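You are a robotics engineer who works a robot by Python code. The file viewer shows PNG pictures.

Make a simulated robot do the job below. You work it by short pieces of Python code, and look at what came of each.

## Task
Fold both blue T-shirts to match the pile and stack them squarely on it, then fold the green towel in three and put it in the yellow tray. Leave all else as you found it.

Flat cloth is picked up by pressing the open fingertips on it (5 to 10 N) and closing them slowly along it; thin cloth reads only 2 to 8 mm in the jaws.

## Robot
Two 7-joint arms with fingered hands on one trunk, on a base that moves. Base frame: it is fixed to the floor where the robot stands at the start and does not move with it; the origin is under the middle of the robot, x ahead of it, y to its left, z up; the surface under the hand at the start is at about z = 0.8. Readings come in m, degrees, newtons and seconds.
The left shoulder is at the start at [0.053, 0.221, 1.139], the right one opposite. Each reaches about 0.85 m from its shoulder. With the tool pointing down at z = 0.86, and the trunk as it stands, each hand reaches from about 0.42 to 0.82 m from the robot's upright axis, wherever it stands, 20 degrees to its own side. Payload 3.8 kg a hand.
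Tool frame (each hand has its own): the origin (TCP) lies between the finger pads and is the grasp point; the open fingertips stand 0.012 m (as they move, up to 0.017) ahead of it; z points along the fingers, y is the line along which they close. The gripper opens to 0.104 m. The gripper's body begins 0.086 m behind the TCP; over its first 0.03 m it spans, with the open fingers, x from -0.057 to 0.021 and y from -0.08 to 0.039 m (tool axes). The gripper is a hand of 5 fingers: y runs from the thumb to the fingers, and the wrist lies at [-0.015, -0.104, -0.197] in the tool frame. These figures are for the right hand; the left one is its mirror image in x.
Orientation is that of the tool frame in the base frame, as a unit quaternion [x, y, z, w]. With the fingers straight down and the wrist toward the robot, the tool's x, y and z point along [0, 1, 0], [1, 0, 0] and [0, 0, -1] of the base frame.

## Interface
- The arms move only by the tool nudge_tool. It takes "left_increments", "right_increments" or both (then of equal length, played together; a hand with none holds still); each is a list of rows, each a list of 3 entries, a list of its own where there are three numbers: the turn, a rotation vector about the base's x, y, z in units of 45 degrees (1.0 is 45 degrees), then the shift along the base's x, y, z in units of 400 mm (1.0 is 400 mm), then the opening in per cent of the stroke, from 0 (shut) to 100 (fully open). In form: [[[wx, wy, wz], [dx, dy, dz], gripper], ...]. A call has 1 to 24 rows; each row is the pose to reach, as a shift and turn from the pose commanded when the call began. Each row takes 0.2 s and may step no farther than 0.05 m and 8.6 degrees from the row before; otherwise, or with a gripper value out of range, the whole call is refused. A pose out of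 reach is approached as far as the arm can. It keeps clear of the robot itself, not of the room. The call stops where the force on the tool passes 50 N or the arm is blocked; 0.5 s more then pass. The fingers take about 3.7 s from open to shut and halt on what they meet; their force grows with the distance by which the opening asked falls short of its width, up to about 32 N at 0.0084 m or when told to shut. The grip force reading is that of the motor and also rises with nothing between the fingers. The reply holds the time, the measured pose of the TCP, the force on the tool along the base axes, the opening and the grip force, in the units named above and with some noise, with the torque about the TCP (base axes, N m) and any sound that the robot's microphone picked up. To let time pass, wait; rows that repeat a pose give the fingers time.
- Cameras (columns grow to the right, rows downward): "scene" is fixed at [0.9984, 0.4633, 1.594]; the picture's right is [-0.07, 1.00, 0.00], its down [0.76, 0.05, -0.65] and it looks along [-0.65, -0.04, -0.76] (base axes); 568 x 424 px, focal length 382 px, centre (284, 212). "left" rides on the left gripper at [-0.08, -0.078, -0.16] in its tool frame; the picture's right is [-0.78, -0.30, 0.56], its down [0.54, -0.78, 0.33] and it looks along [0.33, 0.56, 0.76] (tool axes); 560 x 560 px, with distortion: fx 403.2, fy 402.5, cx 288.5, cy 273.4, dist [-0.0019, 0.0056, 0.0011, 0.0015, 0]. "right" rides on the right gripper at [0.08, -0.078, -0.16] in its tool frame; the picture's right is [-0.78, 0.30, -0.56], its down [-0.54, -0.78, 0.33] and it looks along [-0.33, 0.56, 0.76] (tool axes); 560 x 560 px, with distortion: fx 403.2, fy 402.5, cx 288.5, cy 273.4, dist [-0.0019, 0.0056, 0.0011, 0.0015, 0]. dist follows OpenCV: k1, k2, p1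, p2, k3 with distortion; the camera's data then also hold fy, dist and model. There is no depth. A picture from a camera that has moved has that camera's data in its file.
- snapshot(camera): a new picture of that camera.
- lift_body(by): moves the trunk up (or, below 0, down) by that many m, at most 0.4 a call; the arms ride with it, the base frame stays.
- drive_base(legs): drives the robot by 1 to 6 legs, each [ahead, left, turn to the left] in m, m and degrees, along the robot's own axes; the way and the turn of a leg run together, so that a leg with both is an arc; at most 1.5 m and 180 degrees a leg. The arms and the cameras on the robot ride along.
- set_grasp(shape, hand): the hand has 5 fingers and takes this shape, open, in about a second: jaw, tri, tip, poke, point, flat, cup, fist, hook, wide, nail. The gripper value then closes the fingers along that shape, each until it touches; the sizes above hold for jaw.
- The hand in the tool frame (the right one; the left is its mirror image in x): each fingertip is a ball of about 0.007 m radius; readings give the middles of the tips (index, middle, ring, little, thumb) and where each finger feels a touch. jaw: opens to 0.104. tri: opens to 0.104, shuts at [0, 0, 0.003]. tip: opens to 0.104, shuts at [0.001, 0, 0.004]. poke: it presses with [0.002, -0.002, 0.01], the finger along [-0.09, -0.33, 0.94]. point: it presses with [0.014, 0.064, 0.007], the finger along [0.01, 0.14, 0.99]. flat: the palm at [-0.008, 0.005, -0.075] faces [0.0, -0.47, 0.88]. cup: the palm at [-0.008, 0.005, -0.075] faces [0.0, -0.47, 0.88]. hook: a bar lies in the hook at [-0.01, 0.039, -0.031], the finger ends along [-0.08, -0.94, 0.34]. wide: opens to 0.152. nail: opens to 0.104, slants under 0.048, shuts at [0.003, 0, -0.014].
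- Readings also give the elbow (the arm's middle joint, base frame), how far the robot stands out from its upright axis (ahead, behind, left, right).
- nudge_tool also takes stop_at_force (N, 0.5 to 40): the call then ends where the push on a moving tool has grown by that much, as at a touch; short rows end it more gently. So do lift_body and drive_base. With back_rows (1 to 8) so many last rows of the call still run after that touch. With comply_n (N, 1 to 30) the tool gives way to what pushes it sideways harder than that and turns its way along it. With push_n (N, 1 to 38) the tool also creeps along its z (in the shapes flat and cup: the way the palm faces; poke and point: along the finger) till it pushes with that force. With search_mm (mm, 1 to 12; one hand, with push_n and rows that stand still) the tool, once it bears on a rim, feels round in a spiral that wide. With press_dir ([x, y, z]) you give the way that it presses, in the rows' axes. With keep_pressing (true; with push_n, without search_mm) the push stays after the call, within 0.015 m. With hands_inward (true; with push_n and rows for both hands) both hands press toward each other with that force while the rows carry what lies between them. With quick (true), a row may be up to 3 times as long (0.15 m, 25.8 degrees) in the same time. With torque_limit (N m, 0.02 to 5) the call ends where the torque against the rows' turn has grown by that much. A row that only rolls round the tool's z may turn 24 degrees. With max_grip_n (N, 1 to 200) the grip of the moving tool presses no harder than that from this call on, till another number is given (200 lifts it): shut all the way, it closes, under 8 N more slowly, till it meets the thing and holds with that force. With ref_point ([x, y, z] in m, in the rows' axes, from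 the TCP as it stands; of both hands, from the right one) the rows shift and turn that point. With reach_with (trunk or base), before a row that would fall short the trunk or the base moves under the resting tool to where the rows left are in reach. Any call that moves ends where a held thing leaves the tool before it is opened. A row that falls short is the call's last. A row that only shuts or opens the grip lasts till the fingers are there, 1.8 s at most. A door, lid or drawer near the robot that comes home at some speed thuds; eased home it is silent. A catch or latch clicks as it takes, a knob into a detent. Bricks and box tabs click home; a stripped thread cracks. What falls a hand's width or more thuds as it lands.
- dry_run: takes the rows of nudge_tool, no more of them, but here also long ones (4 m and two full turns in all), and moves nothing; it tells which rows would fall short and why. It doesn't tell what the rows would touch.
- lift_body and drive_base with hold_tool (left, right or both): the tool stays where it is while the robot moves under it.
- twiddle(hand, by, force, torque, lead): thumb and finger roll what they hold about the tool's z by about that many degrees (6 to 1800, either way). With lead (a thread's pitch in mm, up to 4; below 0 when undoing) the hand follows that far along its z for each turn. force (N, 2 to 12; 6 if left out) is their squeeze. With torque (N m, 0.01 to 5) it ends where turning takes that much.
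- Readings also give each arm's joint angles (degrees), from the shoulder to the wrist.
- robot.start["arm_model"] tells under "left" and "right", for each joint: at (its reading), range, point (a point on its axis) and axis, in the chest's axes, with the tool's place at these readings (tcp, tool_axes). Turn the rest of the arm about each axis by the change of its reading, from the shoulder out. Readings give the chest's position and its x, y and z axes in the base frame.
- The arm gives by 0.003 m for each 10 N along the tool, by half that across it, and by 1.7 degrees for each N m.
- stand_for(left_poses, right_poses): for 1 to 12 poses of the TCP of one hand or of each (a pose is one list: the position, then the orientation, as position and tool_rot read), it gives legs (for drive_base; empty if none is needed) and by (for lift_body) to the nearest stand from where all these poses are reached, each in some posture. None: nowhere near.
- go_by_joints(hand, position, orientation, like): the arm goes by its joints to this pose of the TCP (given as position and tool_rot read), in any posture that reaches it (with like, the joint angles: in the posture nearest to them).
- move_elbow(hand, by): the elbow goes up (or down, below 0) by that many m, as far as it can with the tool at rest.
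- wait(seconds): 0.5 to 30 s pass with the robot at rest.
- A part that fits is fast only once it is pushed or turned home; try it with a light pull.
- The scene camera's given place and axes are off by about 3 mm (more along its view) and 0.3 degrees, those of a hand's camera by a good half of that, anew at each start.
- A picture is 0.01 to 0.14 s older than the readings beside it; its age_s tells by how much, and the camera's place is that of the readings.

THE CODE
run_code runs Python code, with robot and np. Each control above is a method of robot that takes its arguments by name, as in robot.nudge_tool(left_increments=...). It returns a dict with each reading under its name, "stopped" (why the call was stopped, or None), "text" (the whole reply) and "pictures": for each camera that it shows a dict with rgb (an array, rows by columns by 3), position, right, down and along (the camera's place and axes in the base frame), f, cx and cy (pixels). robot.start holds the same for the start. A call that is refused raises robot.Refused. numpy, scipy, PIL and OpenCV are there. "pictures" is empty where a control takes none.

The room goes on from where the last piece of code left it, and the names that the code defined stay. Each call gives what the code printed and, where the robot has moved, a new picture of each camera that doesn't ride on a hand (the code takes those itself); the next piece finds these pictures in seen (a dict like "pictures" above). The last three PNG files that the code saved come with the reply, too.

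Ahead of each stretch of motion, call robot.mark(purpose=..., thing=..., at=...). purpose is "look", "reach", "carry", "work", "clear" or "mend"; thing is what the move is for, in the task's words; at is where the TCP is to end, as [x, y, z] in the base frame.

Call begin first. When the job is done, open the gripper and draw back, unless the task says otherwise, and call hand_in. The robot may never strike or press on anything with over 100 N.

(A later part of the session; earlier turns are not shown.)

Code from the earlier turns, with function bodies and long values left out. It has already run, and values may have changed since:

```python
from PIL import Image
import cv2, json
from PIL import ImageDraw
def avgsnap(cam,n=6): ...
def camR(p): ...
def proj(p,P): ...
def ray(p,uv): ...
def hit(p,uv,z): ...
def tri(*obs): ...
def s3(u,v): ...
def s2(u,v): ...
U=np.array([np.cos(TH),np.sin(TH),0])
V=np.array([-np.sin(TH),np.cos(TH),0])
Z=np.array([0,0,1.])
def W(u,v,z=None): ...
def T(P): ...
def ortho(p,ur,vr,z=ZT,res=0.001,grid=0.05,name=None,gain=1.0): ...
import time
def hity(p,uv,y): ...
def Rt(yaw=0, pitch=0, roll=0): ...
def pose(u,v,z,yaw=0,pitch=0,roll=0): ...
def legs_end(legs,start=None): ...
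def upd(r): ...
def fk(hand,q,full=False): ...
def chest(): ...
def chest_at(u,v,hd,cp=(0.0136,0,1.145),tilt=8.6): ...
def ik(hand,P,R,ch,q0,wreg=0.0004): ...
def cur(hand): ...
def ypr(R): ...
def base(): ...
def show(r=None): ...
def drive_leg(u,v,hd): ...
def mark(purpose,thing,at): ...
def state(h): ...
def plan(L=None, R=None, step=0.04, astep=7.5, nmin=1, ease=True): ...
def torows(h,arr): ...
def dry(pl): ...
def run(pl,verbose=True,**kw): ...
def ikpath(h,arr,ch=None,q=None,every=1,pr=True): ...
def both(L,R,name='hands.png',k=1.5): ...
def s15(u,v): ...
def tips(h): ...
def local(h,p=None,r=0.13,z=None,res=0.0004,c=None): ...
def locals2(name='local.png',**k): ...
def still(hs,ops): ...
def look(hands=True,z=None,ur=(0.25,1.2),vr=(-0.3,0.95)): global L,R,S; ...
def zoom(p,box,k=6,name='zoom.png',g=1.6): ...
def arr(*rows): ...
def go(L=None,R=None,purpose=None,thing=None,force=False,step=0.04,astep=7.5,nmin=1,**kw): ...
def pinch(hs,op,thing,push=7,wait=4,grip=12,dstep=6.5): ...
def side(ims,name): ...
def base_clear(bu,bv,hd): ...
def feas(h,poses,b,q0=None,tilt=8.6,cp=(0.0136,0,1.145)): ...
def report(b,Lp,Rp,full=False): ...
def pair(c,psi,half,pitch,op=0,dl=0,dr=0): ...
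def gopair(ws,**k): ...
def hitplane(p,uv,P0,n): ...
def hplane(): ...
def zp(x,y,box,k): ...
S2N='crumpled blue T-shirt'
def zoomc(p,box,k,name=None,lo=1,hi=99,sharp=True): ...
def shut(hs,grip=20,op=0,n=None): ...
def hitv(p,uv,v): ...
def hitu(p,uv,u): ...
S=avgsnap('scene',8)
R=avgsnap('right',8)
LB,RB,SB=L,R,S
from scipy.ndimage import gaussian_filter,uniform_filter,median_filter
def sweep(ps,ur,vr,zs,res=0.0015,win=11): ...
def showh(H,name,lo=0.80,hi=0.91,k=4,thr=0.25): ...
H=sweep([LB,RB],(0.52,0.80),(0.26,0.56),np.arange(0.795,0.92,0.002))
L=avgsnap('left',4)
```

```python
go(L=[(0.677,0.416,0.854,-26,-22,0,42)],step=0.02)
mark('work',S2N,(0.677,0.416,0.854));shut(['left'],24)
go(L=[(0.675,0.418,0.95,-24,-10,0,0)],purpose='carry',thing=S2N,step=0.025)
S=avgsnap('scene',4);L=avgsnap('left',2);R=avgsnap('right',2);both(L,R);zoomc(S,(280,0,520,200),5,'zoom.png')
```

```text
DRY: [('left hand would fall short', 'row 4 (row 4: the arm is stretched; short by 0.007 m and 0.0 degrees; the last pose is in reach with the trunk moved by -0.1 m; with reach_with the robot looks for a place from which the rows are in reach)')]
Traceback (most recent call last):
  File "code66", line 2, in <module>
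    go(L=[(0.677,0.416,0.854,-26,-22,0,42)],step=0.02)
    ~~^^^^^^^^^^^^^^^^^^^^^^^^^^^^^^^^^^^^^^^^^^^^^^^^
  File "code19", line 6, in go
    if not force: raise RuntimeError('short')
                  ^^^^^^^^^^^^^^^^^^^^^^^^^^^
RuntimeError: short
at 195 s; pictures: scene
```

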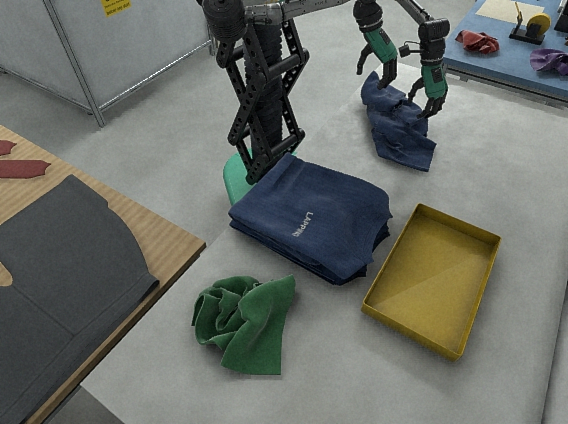

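```python
r=upd(robot.lift_body(by=-0.04));show(r)
go(L=[(0.677,0.416,0.854,-26,-22,0,42)],step=0.02)
mark('work',S2N,(0.677,0.416,0.854));shut(['left'],24)
go(L=[(0.675,0.418,0.95,-24,-10,0,0)],purpose='carry',thing=S2N,step=0.025)
S=avgsnap('scene',4);L=avgsnap('left',2);R=avgsnap('right',2);both(L,R);zoomc(S,(280,0,520,200),5,'zoom.png')
```

```text
stopped: None []
t 196.2 base [ 0.098  0.454 -9.7  ] trunk [-0.38, 0.076] out [0.65, 0.35, 0.33, 0.42]
left [0.676 0.413 0.866] [-28.3 -20.   -0.1] F [-0.6  0.  -0.4] gap 0.042 gf 0.2 q [ 49  -1 -33  44  22 -70   5] el [0.38 0.61 1.13]
right [0.56  0.289 0.992] [ 10.  -14.8  -0.1] F [-0.2 -0.2 -0.1] gap 0.0504 gf 0.1 q [ 44  28 -47  99  40 -88  27] el [0.25 0.08 1.13]
stopped: None []
t 197.0 base [ 0.098  0.454 -9.7  ] trunk [-0.38, 0.076] out [0.65, 0.35, 0.33, 0.42]
left [0.677 0.416 0.853] [-25.6 -22.1   0.3] F [-0.7 -0.2 -0.1] gap 0.042 gf 0.2 q [ 52  -2 -38  36  25 -67   8] el [0.38 0.6  1.14]
right [0.56  0.29  0.991] [ 10.  -14.8  -0.1] F [-0.2 -0.1 -0.2] gap 0.0504 gf 0.1 q [ 44  28 -47  99  40 -88  27] el [0.25 0.08 1.13]
stopped: None [('left_mean force', [-0.24, -0.35, -0.09]), ('right_mean force', [-0.03, -0.26, -0.22])]
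t 199.1 base [ 0.098  0.454 -9.7  ] trunk [-0.38, 0.076] out [0.65, 0.35, 0.33, 0.42]
left [0.677 0.416 0.853] [-25.6 -22.1   0.3] F [-0.4  0.  -0.1] gap 0.0073 gf 23.9 q [ 52  -2 -38  36  25 -67   8] el [0.38 0.6  1.14]
right [0.56 0.29 0.99] [ 10.  -14.9  -0.2] F [-0.3 -0.1 -0.3] gap 0.0504 gf 0.0 q [ 44  28 -47  99  40 -88  27] el [0.25 0.08 1.13]
stopped: None []
t 200.7 base [ 0.098  0.454 -9.7  ] trunk [-0.38, 0.076] out [0.64, 0.35, 0.33, 0.42]
left [0.675 0.418 0.95 ] [-24.   -9.9   0.1] F [-0.9 -0.2 -0.8] gap 0.0009 gf 23.8 q [ 43  10 -38  74  23 -78  18] el [0.37 0.67 1.11]
right [0.56 0.29 0.99] [ 10.  -14.9  -0.2] F [-0.2 -0.  -0.1] gap 0.0504 gf 0.2 q [ 44  28 -47  99  40 -88  27] el [0.25 0.08 1.13]
at 201 s; pictures: scene, hands.png, zoom.png
```

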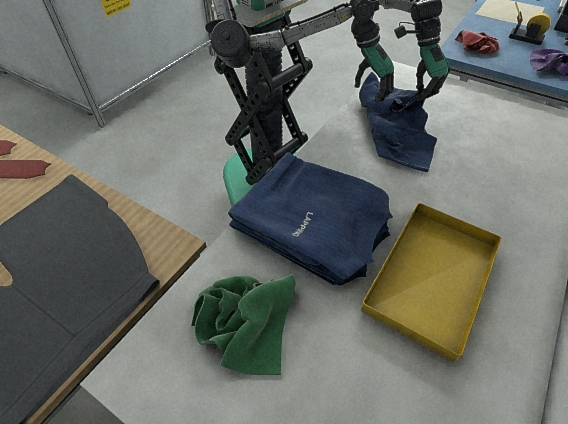

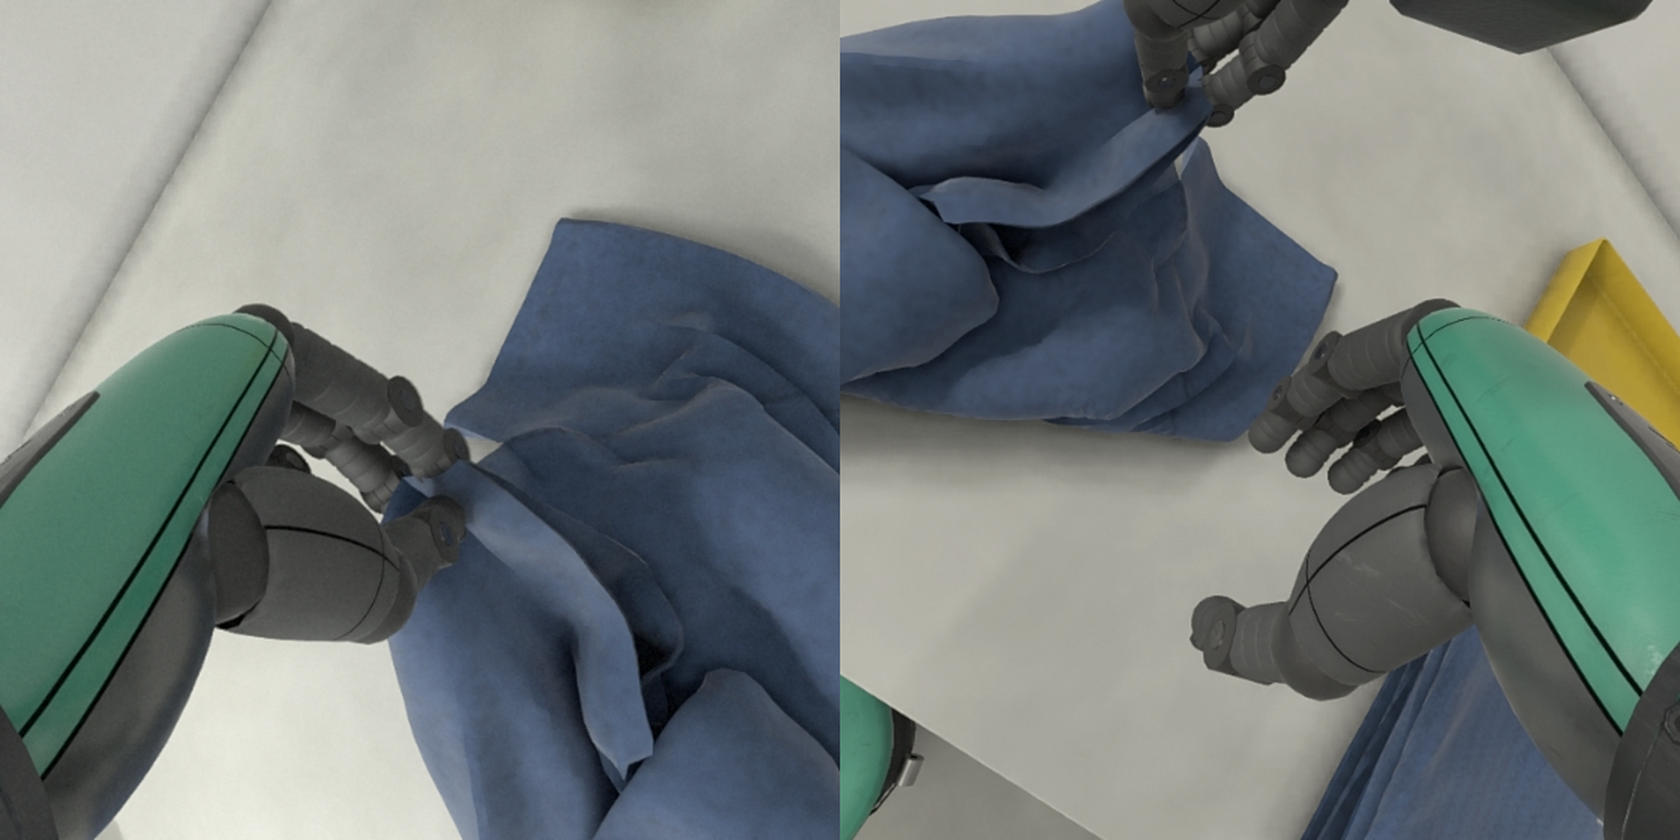

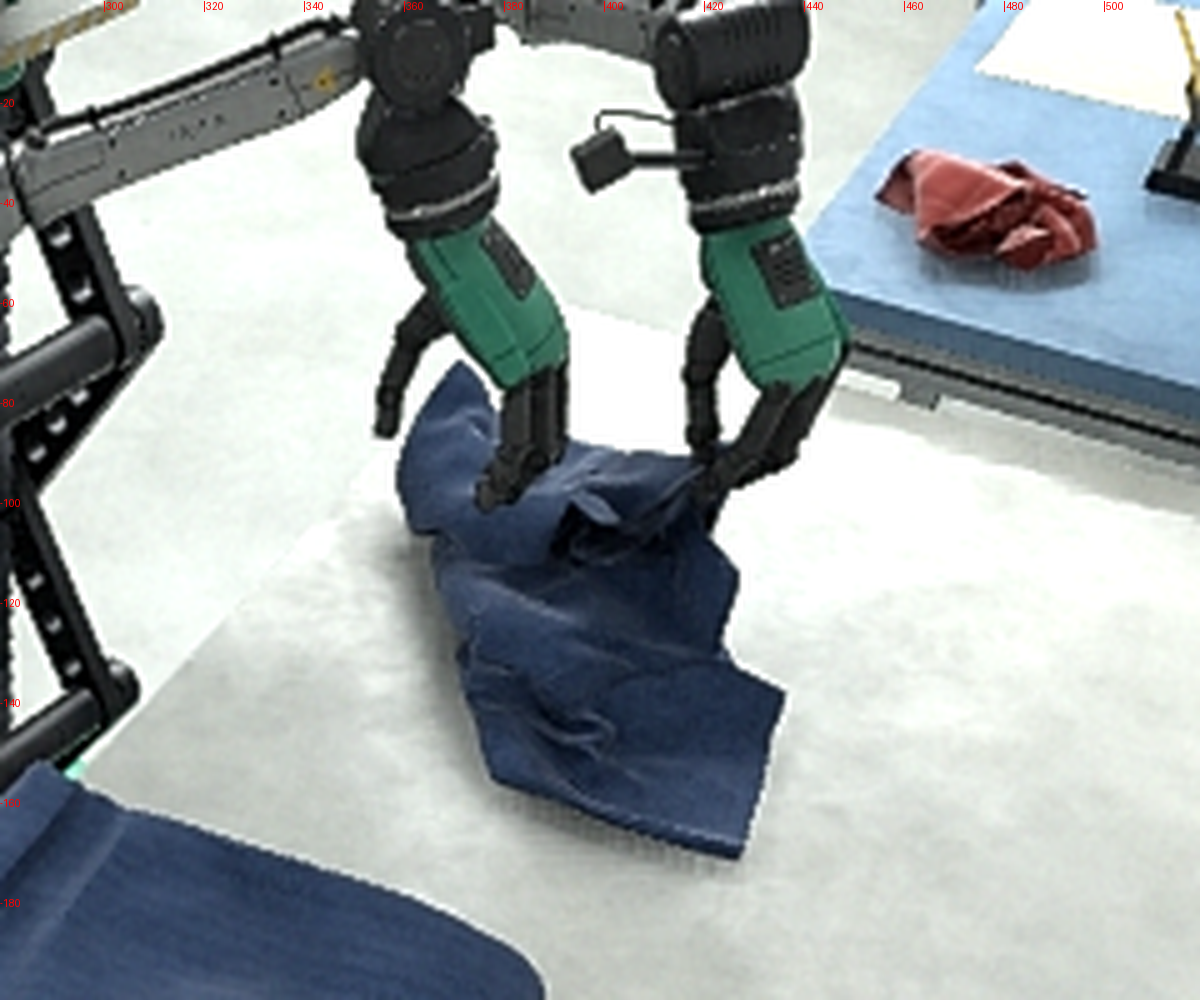

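```python
go(L=[(0.67,0.43,1.15,-24,5,0,0),(0.67,0.44,1.42,-24,25,0,0),(0.67,0.44,1.68,-24,45,0,0)],
   R=[(0.55,0.17,1.08,22,-5,0,60),(0.55,0.10,1.18,35,10,0,70),(0.55,0.08,1.25,45,20,0,80)],purpose='carry',thing=S2N,step=0.035)
S=avgsnap('scene',6);L=avgsnap('left',2);R=avgsnap('right',6);both(L,R);zoomc(S,(300,0,540,200),5,'zoom.png')
```

```text
stopped: None []
t 206.3 base [ 0.098  0.454 -9.7  ] trunk [-0.38, 0.076] out [0.59, 0.35, 0.33, 0.52]
left [0.67  0.439 1.68 ] [-24.2  44.7  -0.1] F [-0.6  0.1 -1.5] gap 0.0 gf 23.6 q [115  10 -32  62  38 -81  18] el [0.41 0.67 1.45]
right [0.549 0.079 1.249] [44.9 20.1  0.1] F [-0.4  0.  -0.1] gap 0.0836 gf 0.0 q [ 45  54  -8  93  97 -84 -34] el [ 0.18 -0.02  1.2 ]
at 207 s; pictures: scene, hands.png, zoom.png
```

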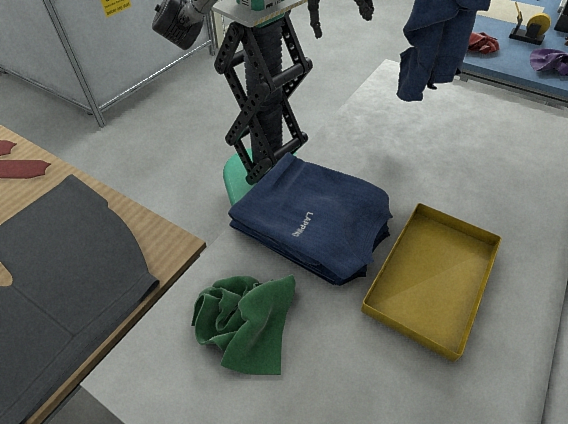

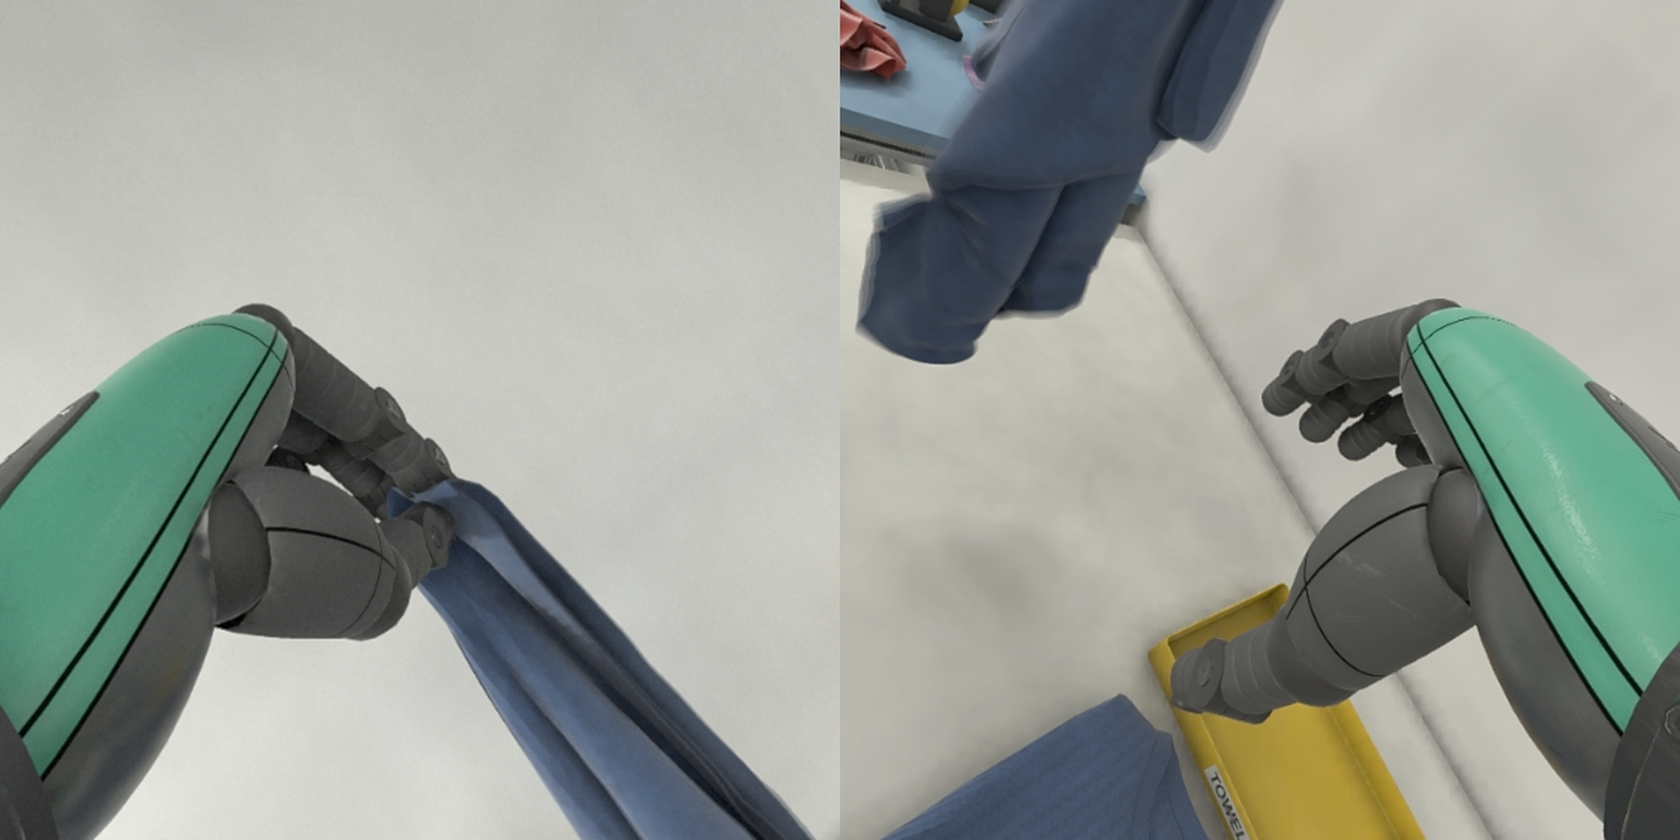

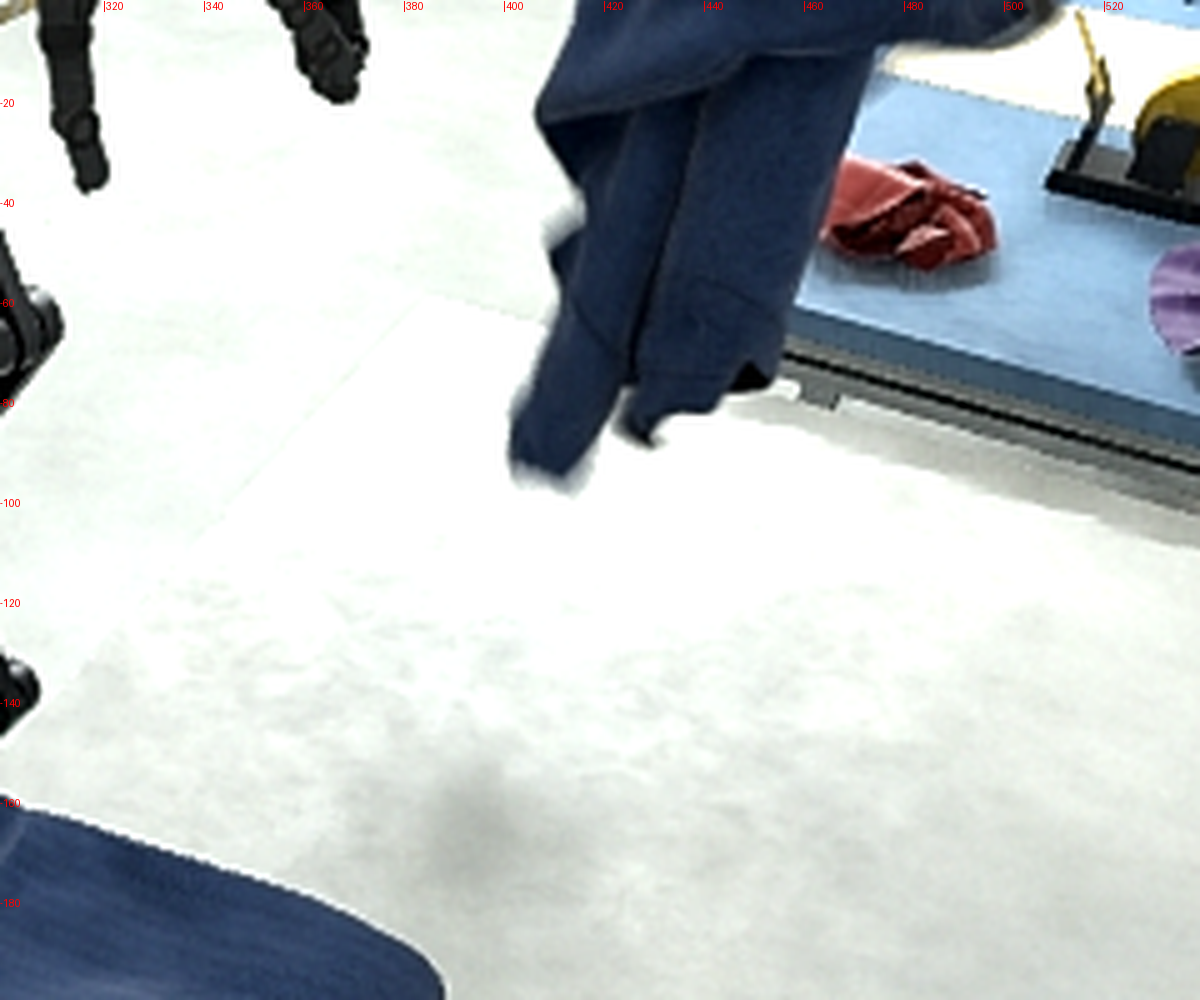

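```python
go(L=[(0.67,0.42,1.56,-24,40,0,0)],R=[(0.57,0.09,1.22,58,30,0,80)],purpose='reach',thing=S2N,step=0.025)
S=avgsnap('scene',1);time.sleep(1.0)
S=avgsnap('scene',5);R=avgsnap('right',5);RD,SD=R,S;zoomc(R,(0,0,400,400),3,'right.png');zoomc(S,(340,0,568,200),5,'zoom.png')
```

```text
stopped: None []
t 211.8 base [ 0.098  0.454 -9.7  ] trunk [-0.38, 0.076] out [0.59, 0.35, 0.36, 0.51]
left [0.67  0.421 1.56 ] [-23.8  40.2  -0.1] F [-0.  -0.1 -1.7] gap 0.0 gf 23.9 q [ 97  16 -34  85  36 -86  28] el [0.44 0.69 1.36]
right [0.571 0.09  1.22 ] [58.2 30.  -0.1] F [-0.5  0.1  0. ] gap 0.0836 gf 0.0 q [ 45  46  -7  80 105 -87 -53] el [0.21 0.   1.18]
at 213 s; pictures: scene, right.png, zoom.png
```

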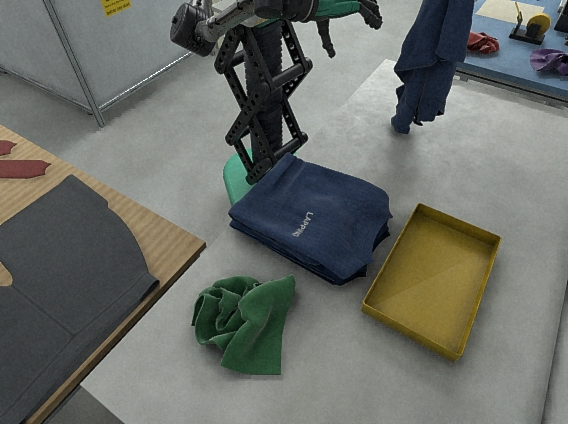

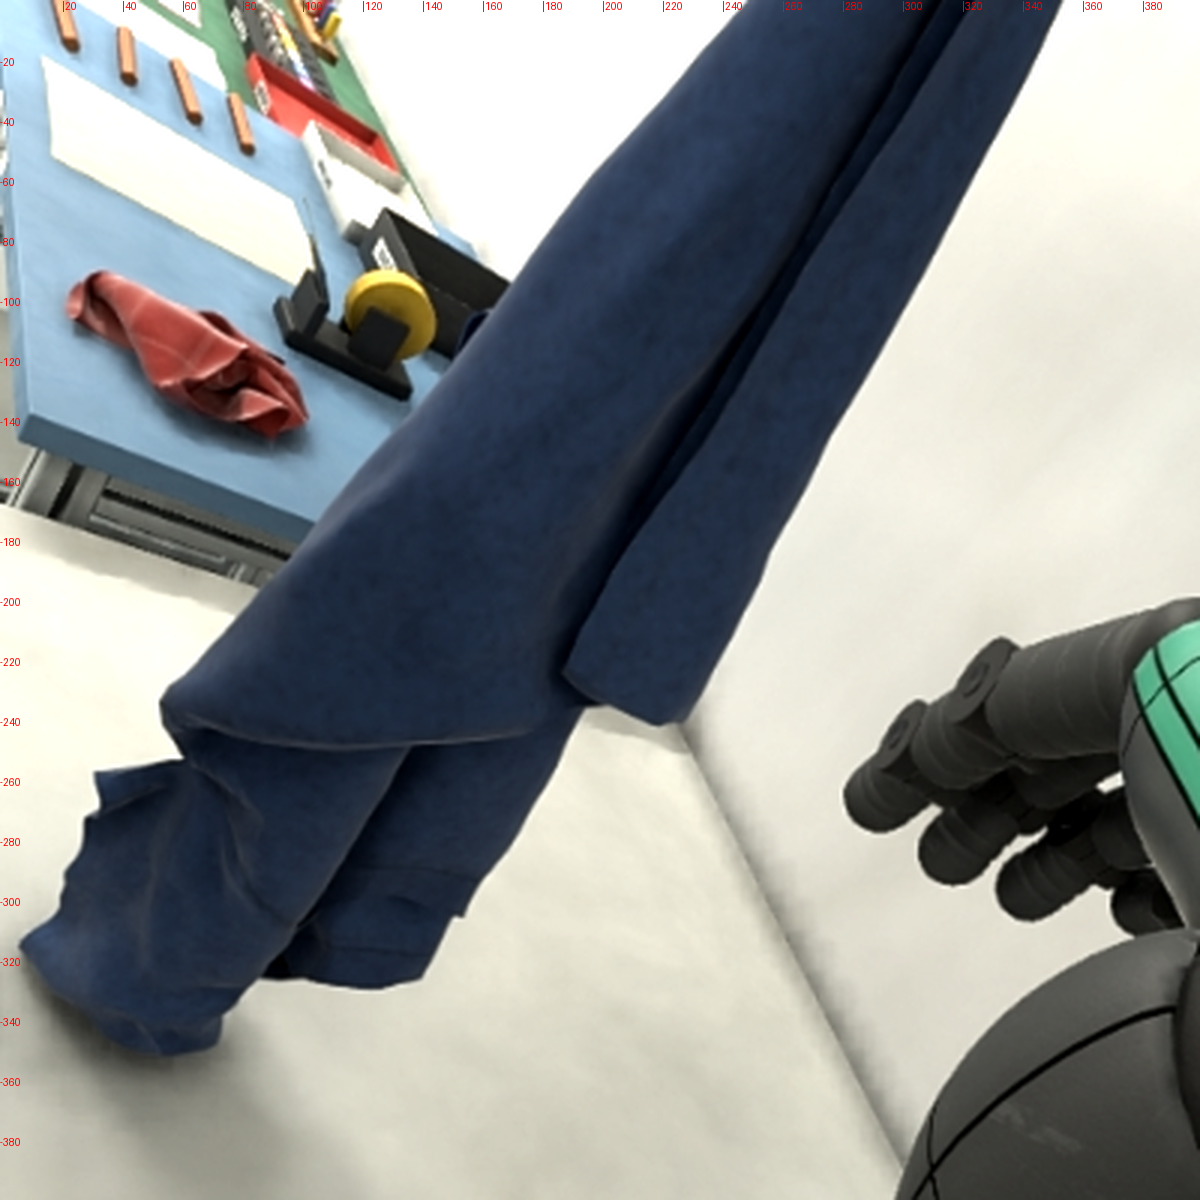

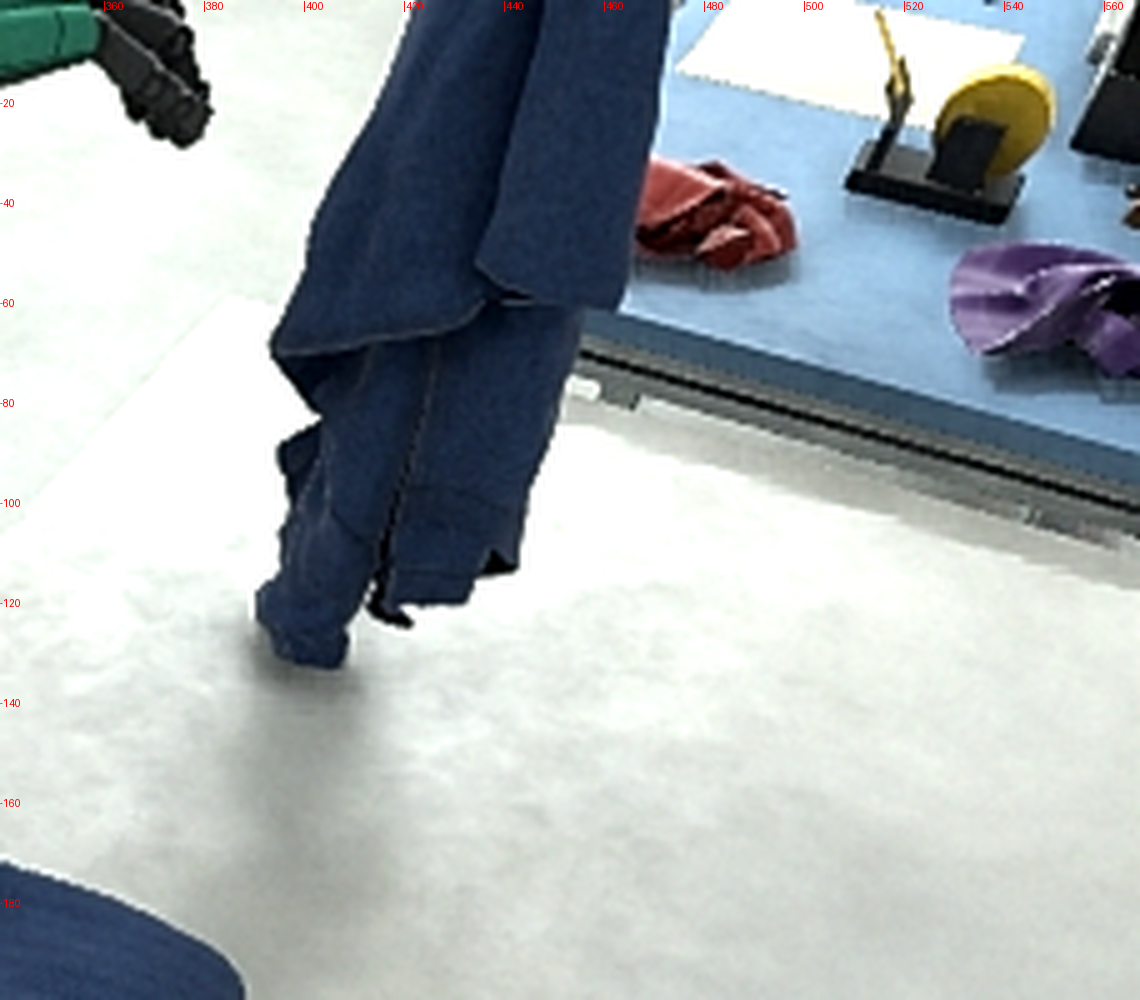

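```python
for nm,a,b in (('corner',(186.5,222.5),(434,53)),('fold',(224,239),(462.5,61)),('left',(53,235),(393.5,68.5)),('junction',(198,234),(445,59.5))):
    X,er=tri((RD,a),(SD,b));print(nm,T(X).round(3),round(er[0],4))
side([zoomc(RD,(160,170,260,260),7),zoomc(SD,(420,25,475,75),12)],'zoom.png')
```

```text
corner [0.693 0.376 1.1  ] 0.0016
fold [0.766 0.387 1.091] 0.0046
left [0.585 0.417 1.004] 0.0032
junction [0.724 0.384 1.086] 0.003
at 213 s; pictures: z.png, zoom.png
```

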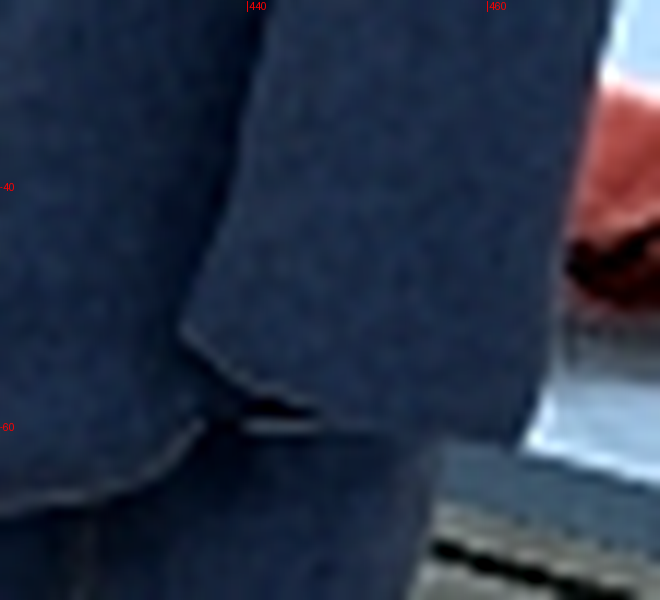

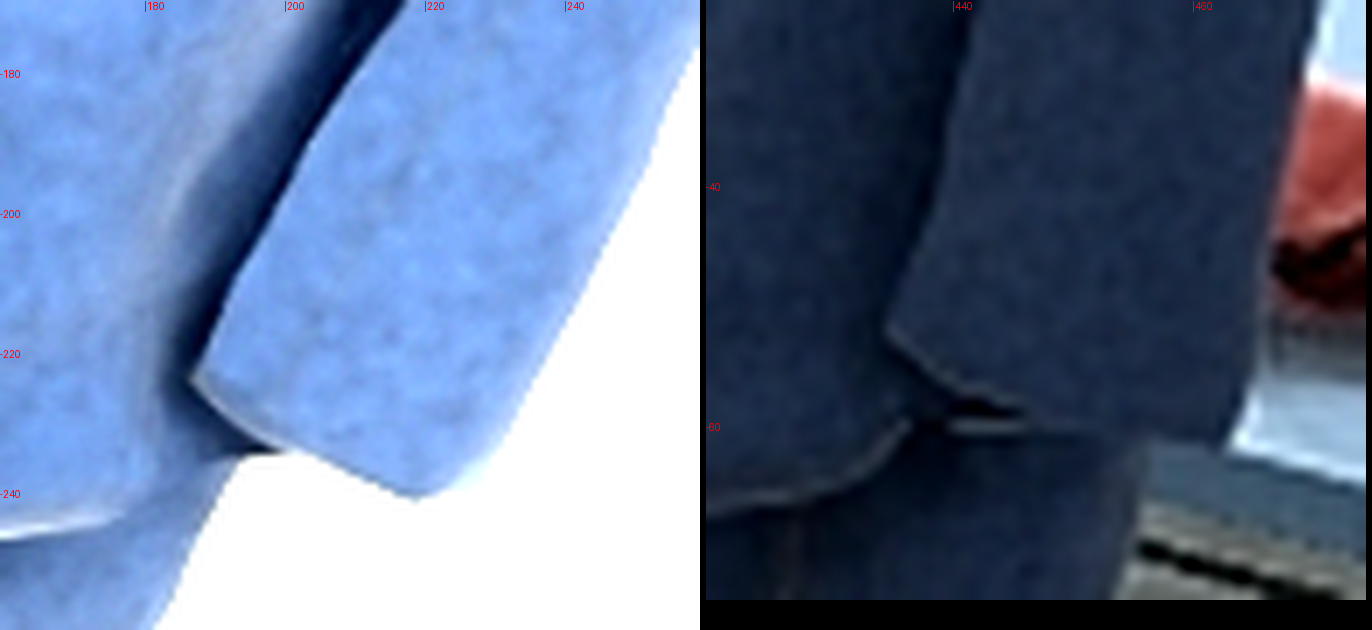

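```python
Lw=[(0.67,0.42,1.57,-10,40,0,0),(0.67,0.42,1.58,5,40,0,0)];Rw=[(0.57,0.15,1.16,5,15,45,60),(0.58,0.24,1.10,-50,0,90,45)]
pl=plan(L=Lw,R=Rw,step=0.03);ikpath('right',pl['right'],every=3)
go(L=Lw,R=Rw,purpose='reach',thing=S2N,step=0.03)
time.sleep(1.0)
S=avgsnap('scene',5);R=avgsnap('right',5);RE,SE=R,S;zoomc(R,(0,0,560,560),2,'right.png');zoomc(S,(340,0,568,200),5,'zoom.png')
```

```text
right [ 0.57  0.09  1.22 54.47 28.94  3.1 ] err 0.000 0.0 [ 45  46  -7  81 104 -86 -49] [0.2  0.   1.18]
right [ 0.57  0.12  1.19 33.08 22.86 21.37] err 0.000 0.0 [ 39  47  -9  88 100 -79 -26] [0.19 0.   1.17]
right [ 0.57  0.14  1.17 13.05 17.24 38.28] err 0.000 0.0 [ 29  48  -6  95  97 -69  -4] [0.16 0.   1.15]
right [ 0.57  0.17  1.15 -5.95 11.97 54.09] err 0.000 0.0 [ 15  45  -1 105  90 -55  17] [0.12 0.02 1.11]
right [  0.57   0.19   1.13 -24.07   7.    69.01] err 0.000 0.0 [  2  33   3 115  72 -42  38] [0.08 0.07 1.06]
right [  0.58   0.22   1.11 -41.5    2.28  83.18] err 0.000 0.0 [ -8   7   4 120  48 -33  48] [0.06 0.2  1.02]
stopped: None []
t 220.0 base [ 0.098  0.454 -9.7  ] trunk [-0.38, 0.076] out [0.59, 0.35, 0.33, 0.33]
left [0.67 0.42 1.58] [ 4.9 40.  -0.2] F [-0.2 -0.  -1.4] gap 0.0 gf 24.1 q [ 111    8  -50   73   19 -100   46] el [0.42 0.64 1.43]
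right [0.579 0.24  1.1  ] [-49.8  -0.2  89.8] F [-0.5  0.1  0.5] gap 0.0464 gf 0.2 q [-12   2  -2 120  31 -20  62] el [0.04 0.23 1.02]
at 222 s; pictures: scene, right.png, zoom.png
```

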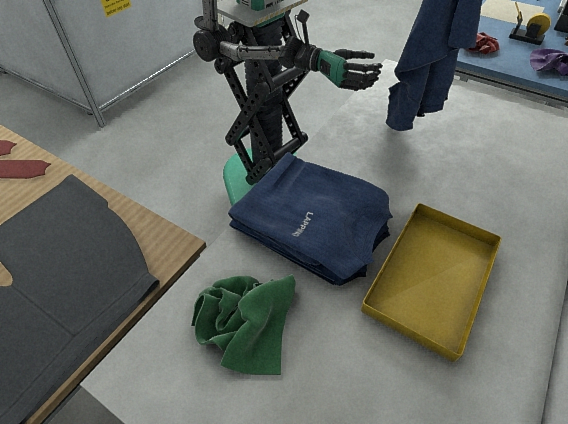

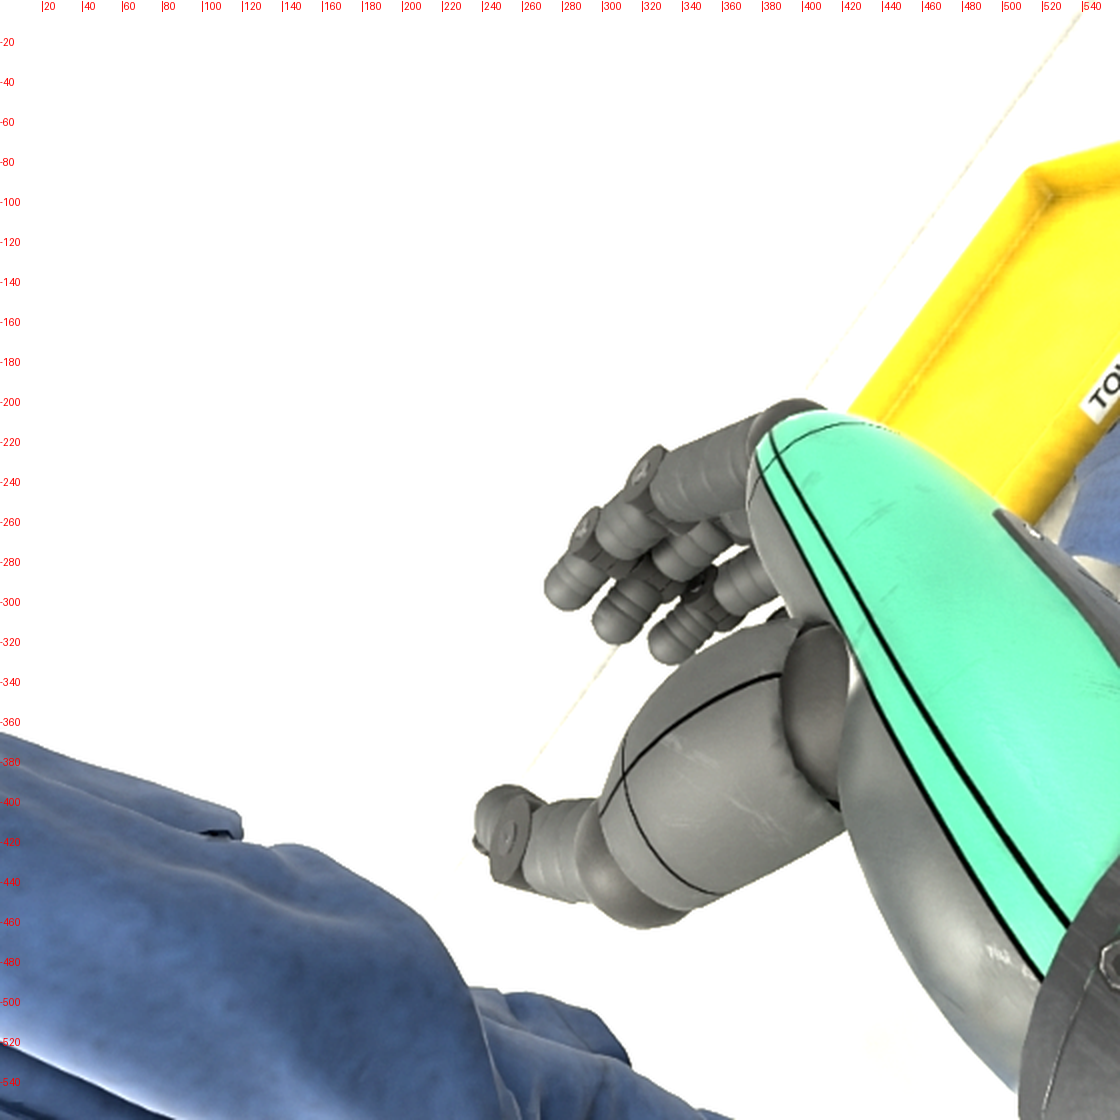

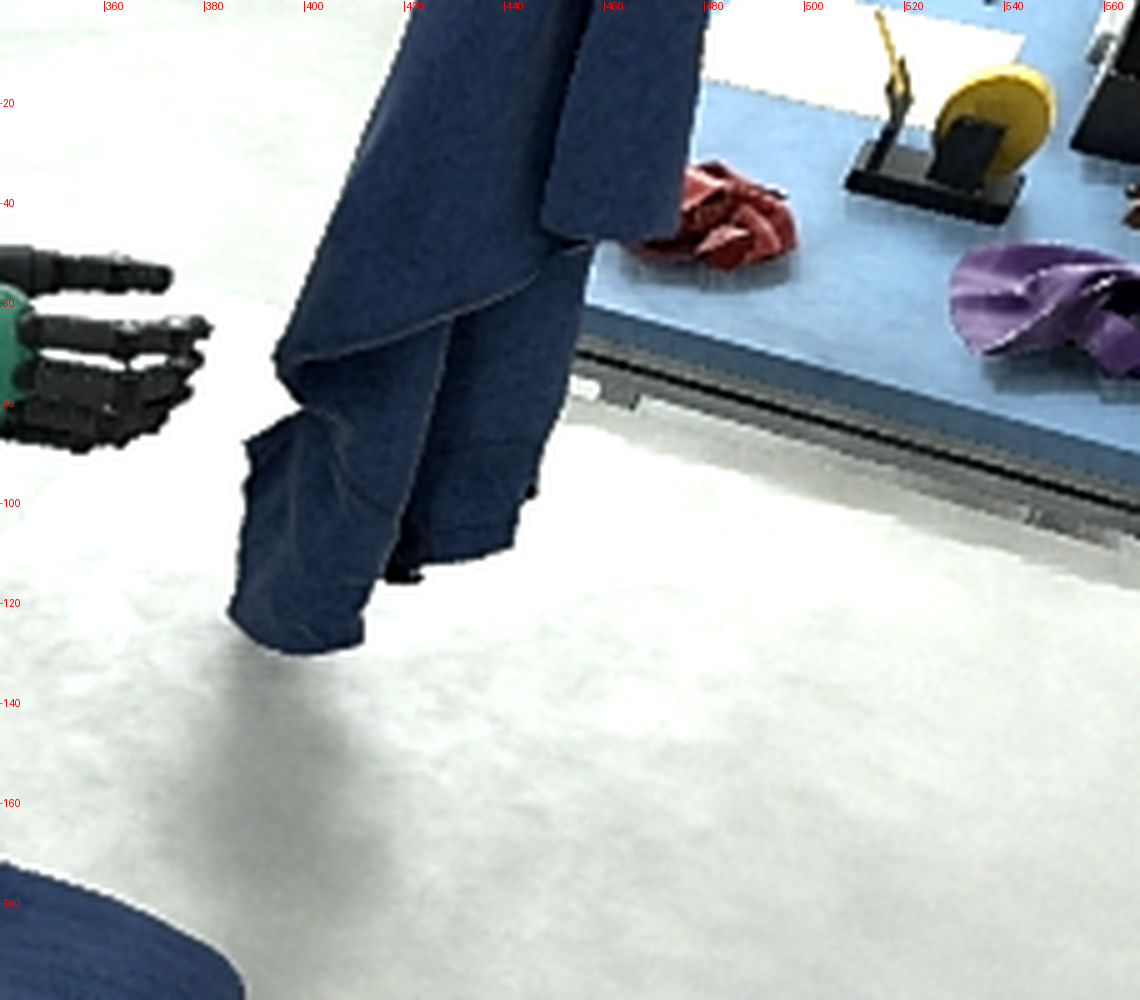

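```python
print(cur('left'), cur('right'), base())
SE=avgsnap('scene',6); RE=avgsnap('right',6); LE=avgsnap('left',6)
from PIL import Image
Image.fromarray(np.clip(SE['rgb'],0,255).astype(np.uint8)).resize((1136,848),Image.LANCZOS).save('s.png')
Image.fromarray(np.clip(RE['rgb'],0,255).astype(np.uint8)).resize((1120,1120),Image.LANCZOS).save('r.png')
Image.fromarray(np.clip(LE['rgb'],0,255).astype(np.uint8)).resize((840,840),Image.LANCZOS).save('l.png')
```

```text
(array([-0.0436,  0.7891,  1.5804]), array([[-0.91249792,  0.31152699,  0.26513859],
       [ 0.40906845,  0.7000146 ,  0.58535678],
       [-0.00324645,  0.64259668, -0.76619774]])) (array([0.0695, 0.6234, 1.1002]), array([[ 0.00268905,  0.9806051 , -0.19597553],
       [ 0.00327962,  0.19596653,  0.9806051 ],
       [ 0.99999101, -0.00327962, -0.00268905]])) (np.float64(0.09797639121492713), np.float64(0.45444475655958394), -9.700000000000003)
at 225 s; pictures: s.png, r.png, l.png
```

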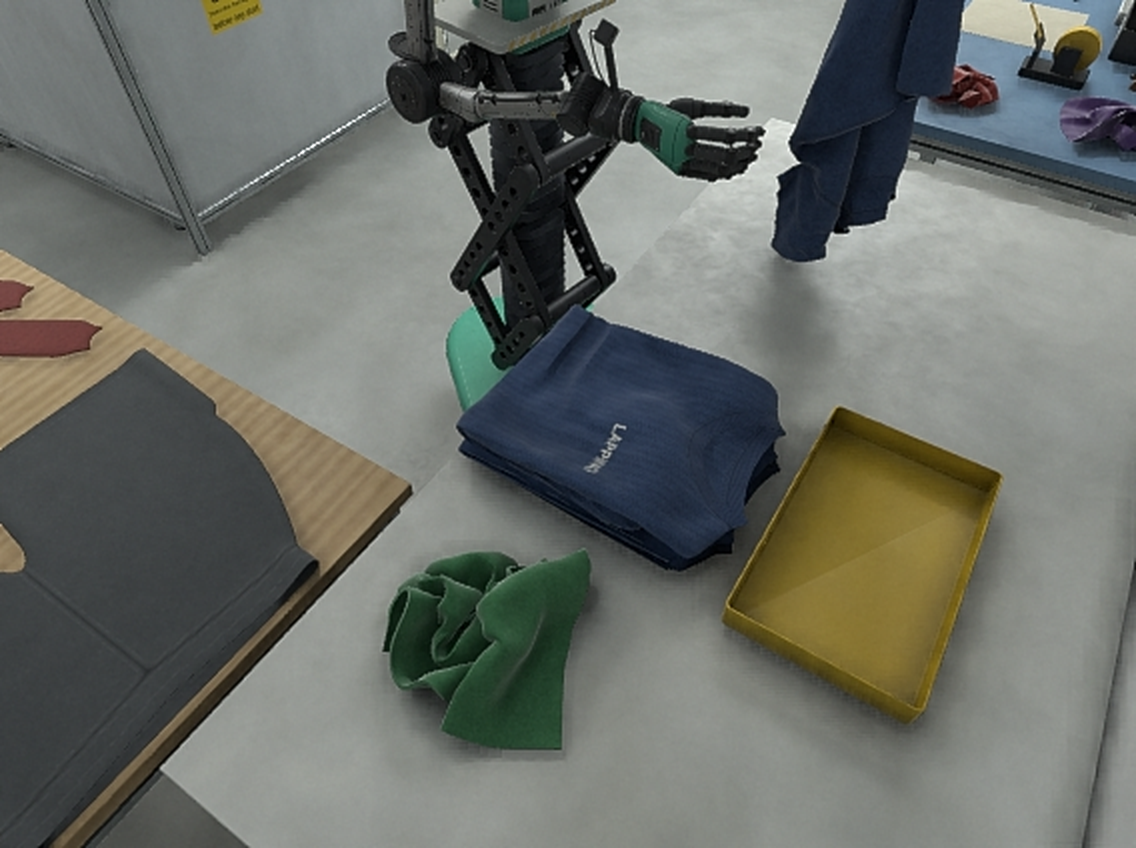

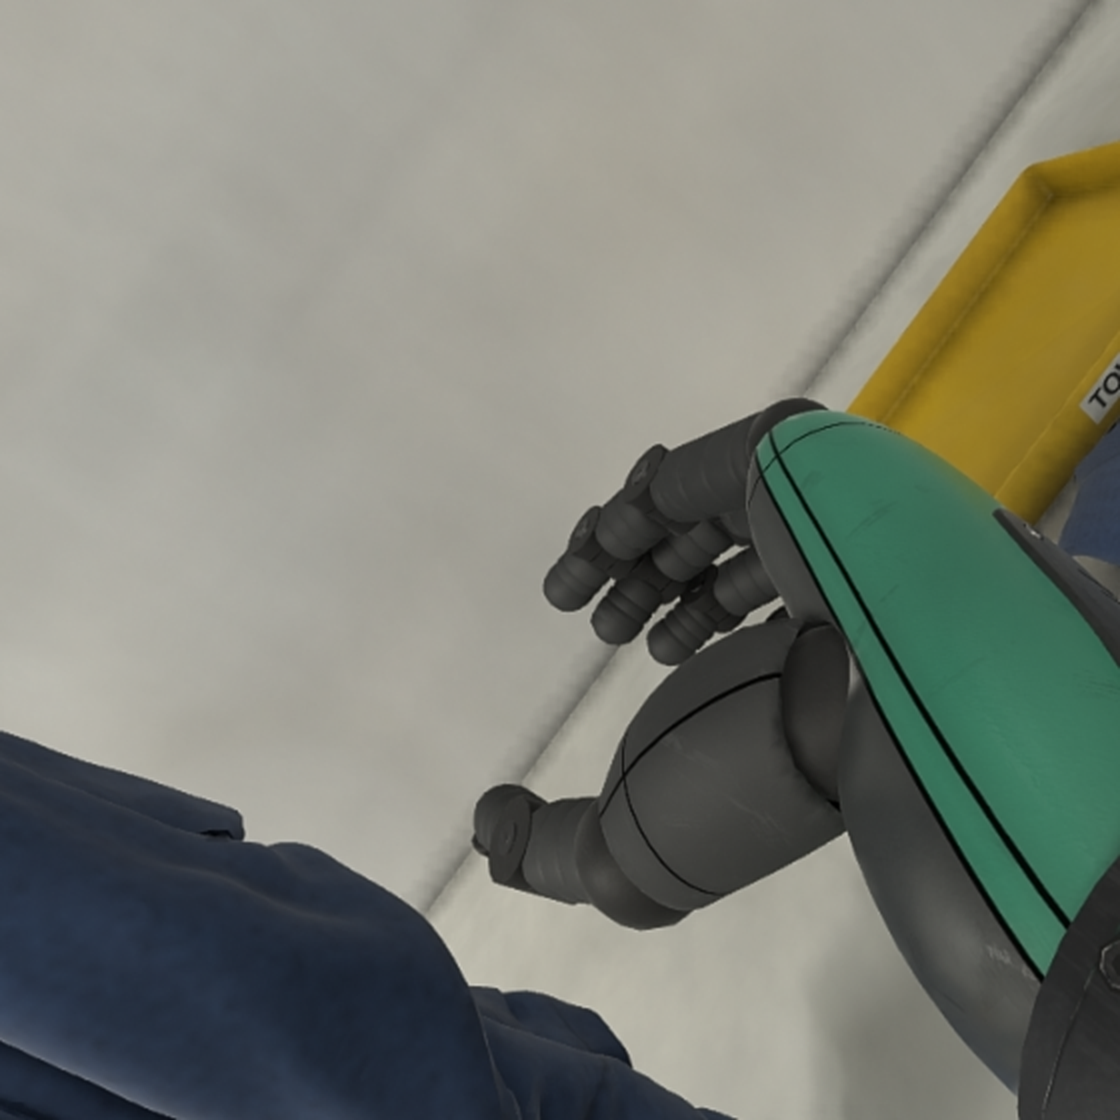

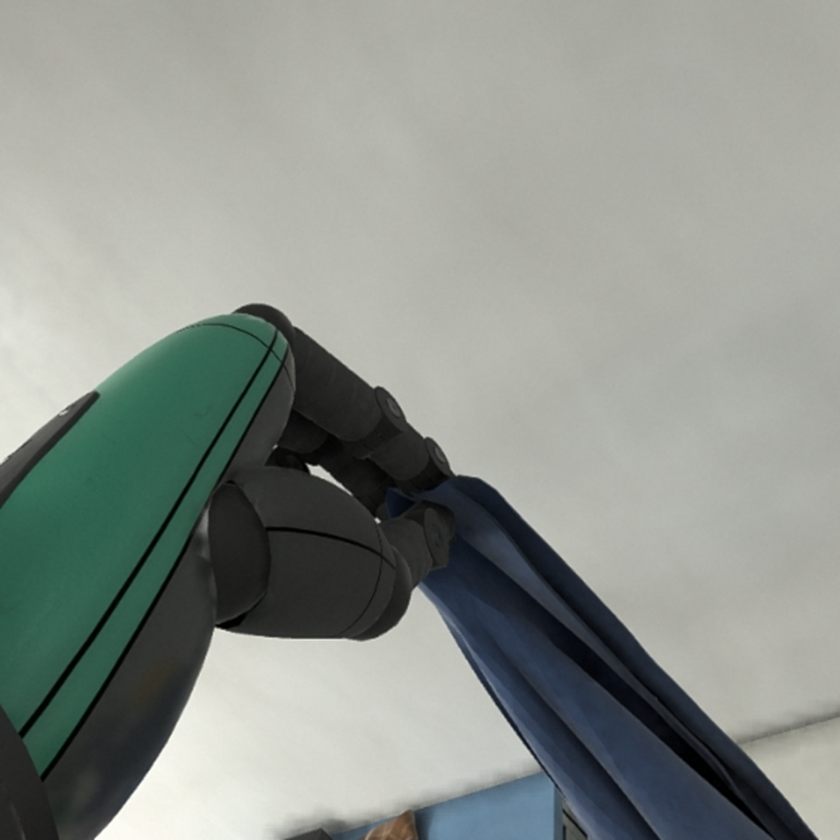

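```python
a=zoomc(SE,(390,0,500,140),7)
b=zoomc(RE,(0,350,200,500),5)
side([a,b],'z.png')
for s,r in [((447.5,43.5),(99,416)),((447.5,43.5),(121,418)),((474,45),(121,408)),((474,45),(119,404)),((460,47),(119,418))]:
    X,e=tri((SE,s),(RE,r));print(s,r,T(X).round(3),np.round(e,4))
print(T(RE['position']),T(SE['position']))
print(tips('right').round(3))
```

```text
(447.5, 43.5) (99, 416) [0.715 0.397 1.128] [0.0027 0.0027]
(447.5, 43.5) (121, 418) [0.716 0.395 1.12 ] [0.0055 0.0055]
(474, 45) (121, 408) [0.775 0.425 1.115] [0.009 0.009]
(474, 45) (119, 404) [0.776 0.422 1.118] [0.0078 0.0078]
(460, 47) (119, 418) [0.746 0.414 1.113] [0.0036 0.0036]
[0.40638217 0.19600719 1.1825    ] [ 0.88811185 -0.65015906  1.594     ]
[[0.602 0.219 1.107]
 [0.601 0.22  1.09 ]
 [0.601 0.218 1.072]
 [0.591 0.206 1.057]
 [0.562 0.265 1.101]]
at 225 s; pictures: z.png, z.png
```

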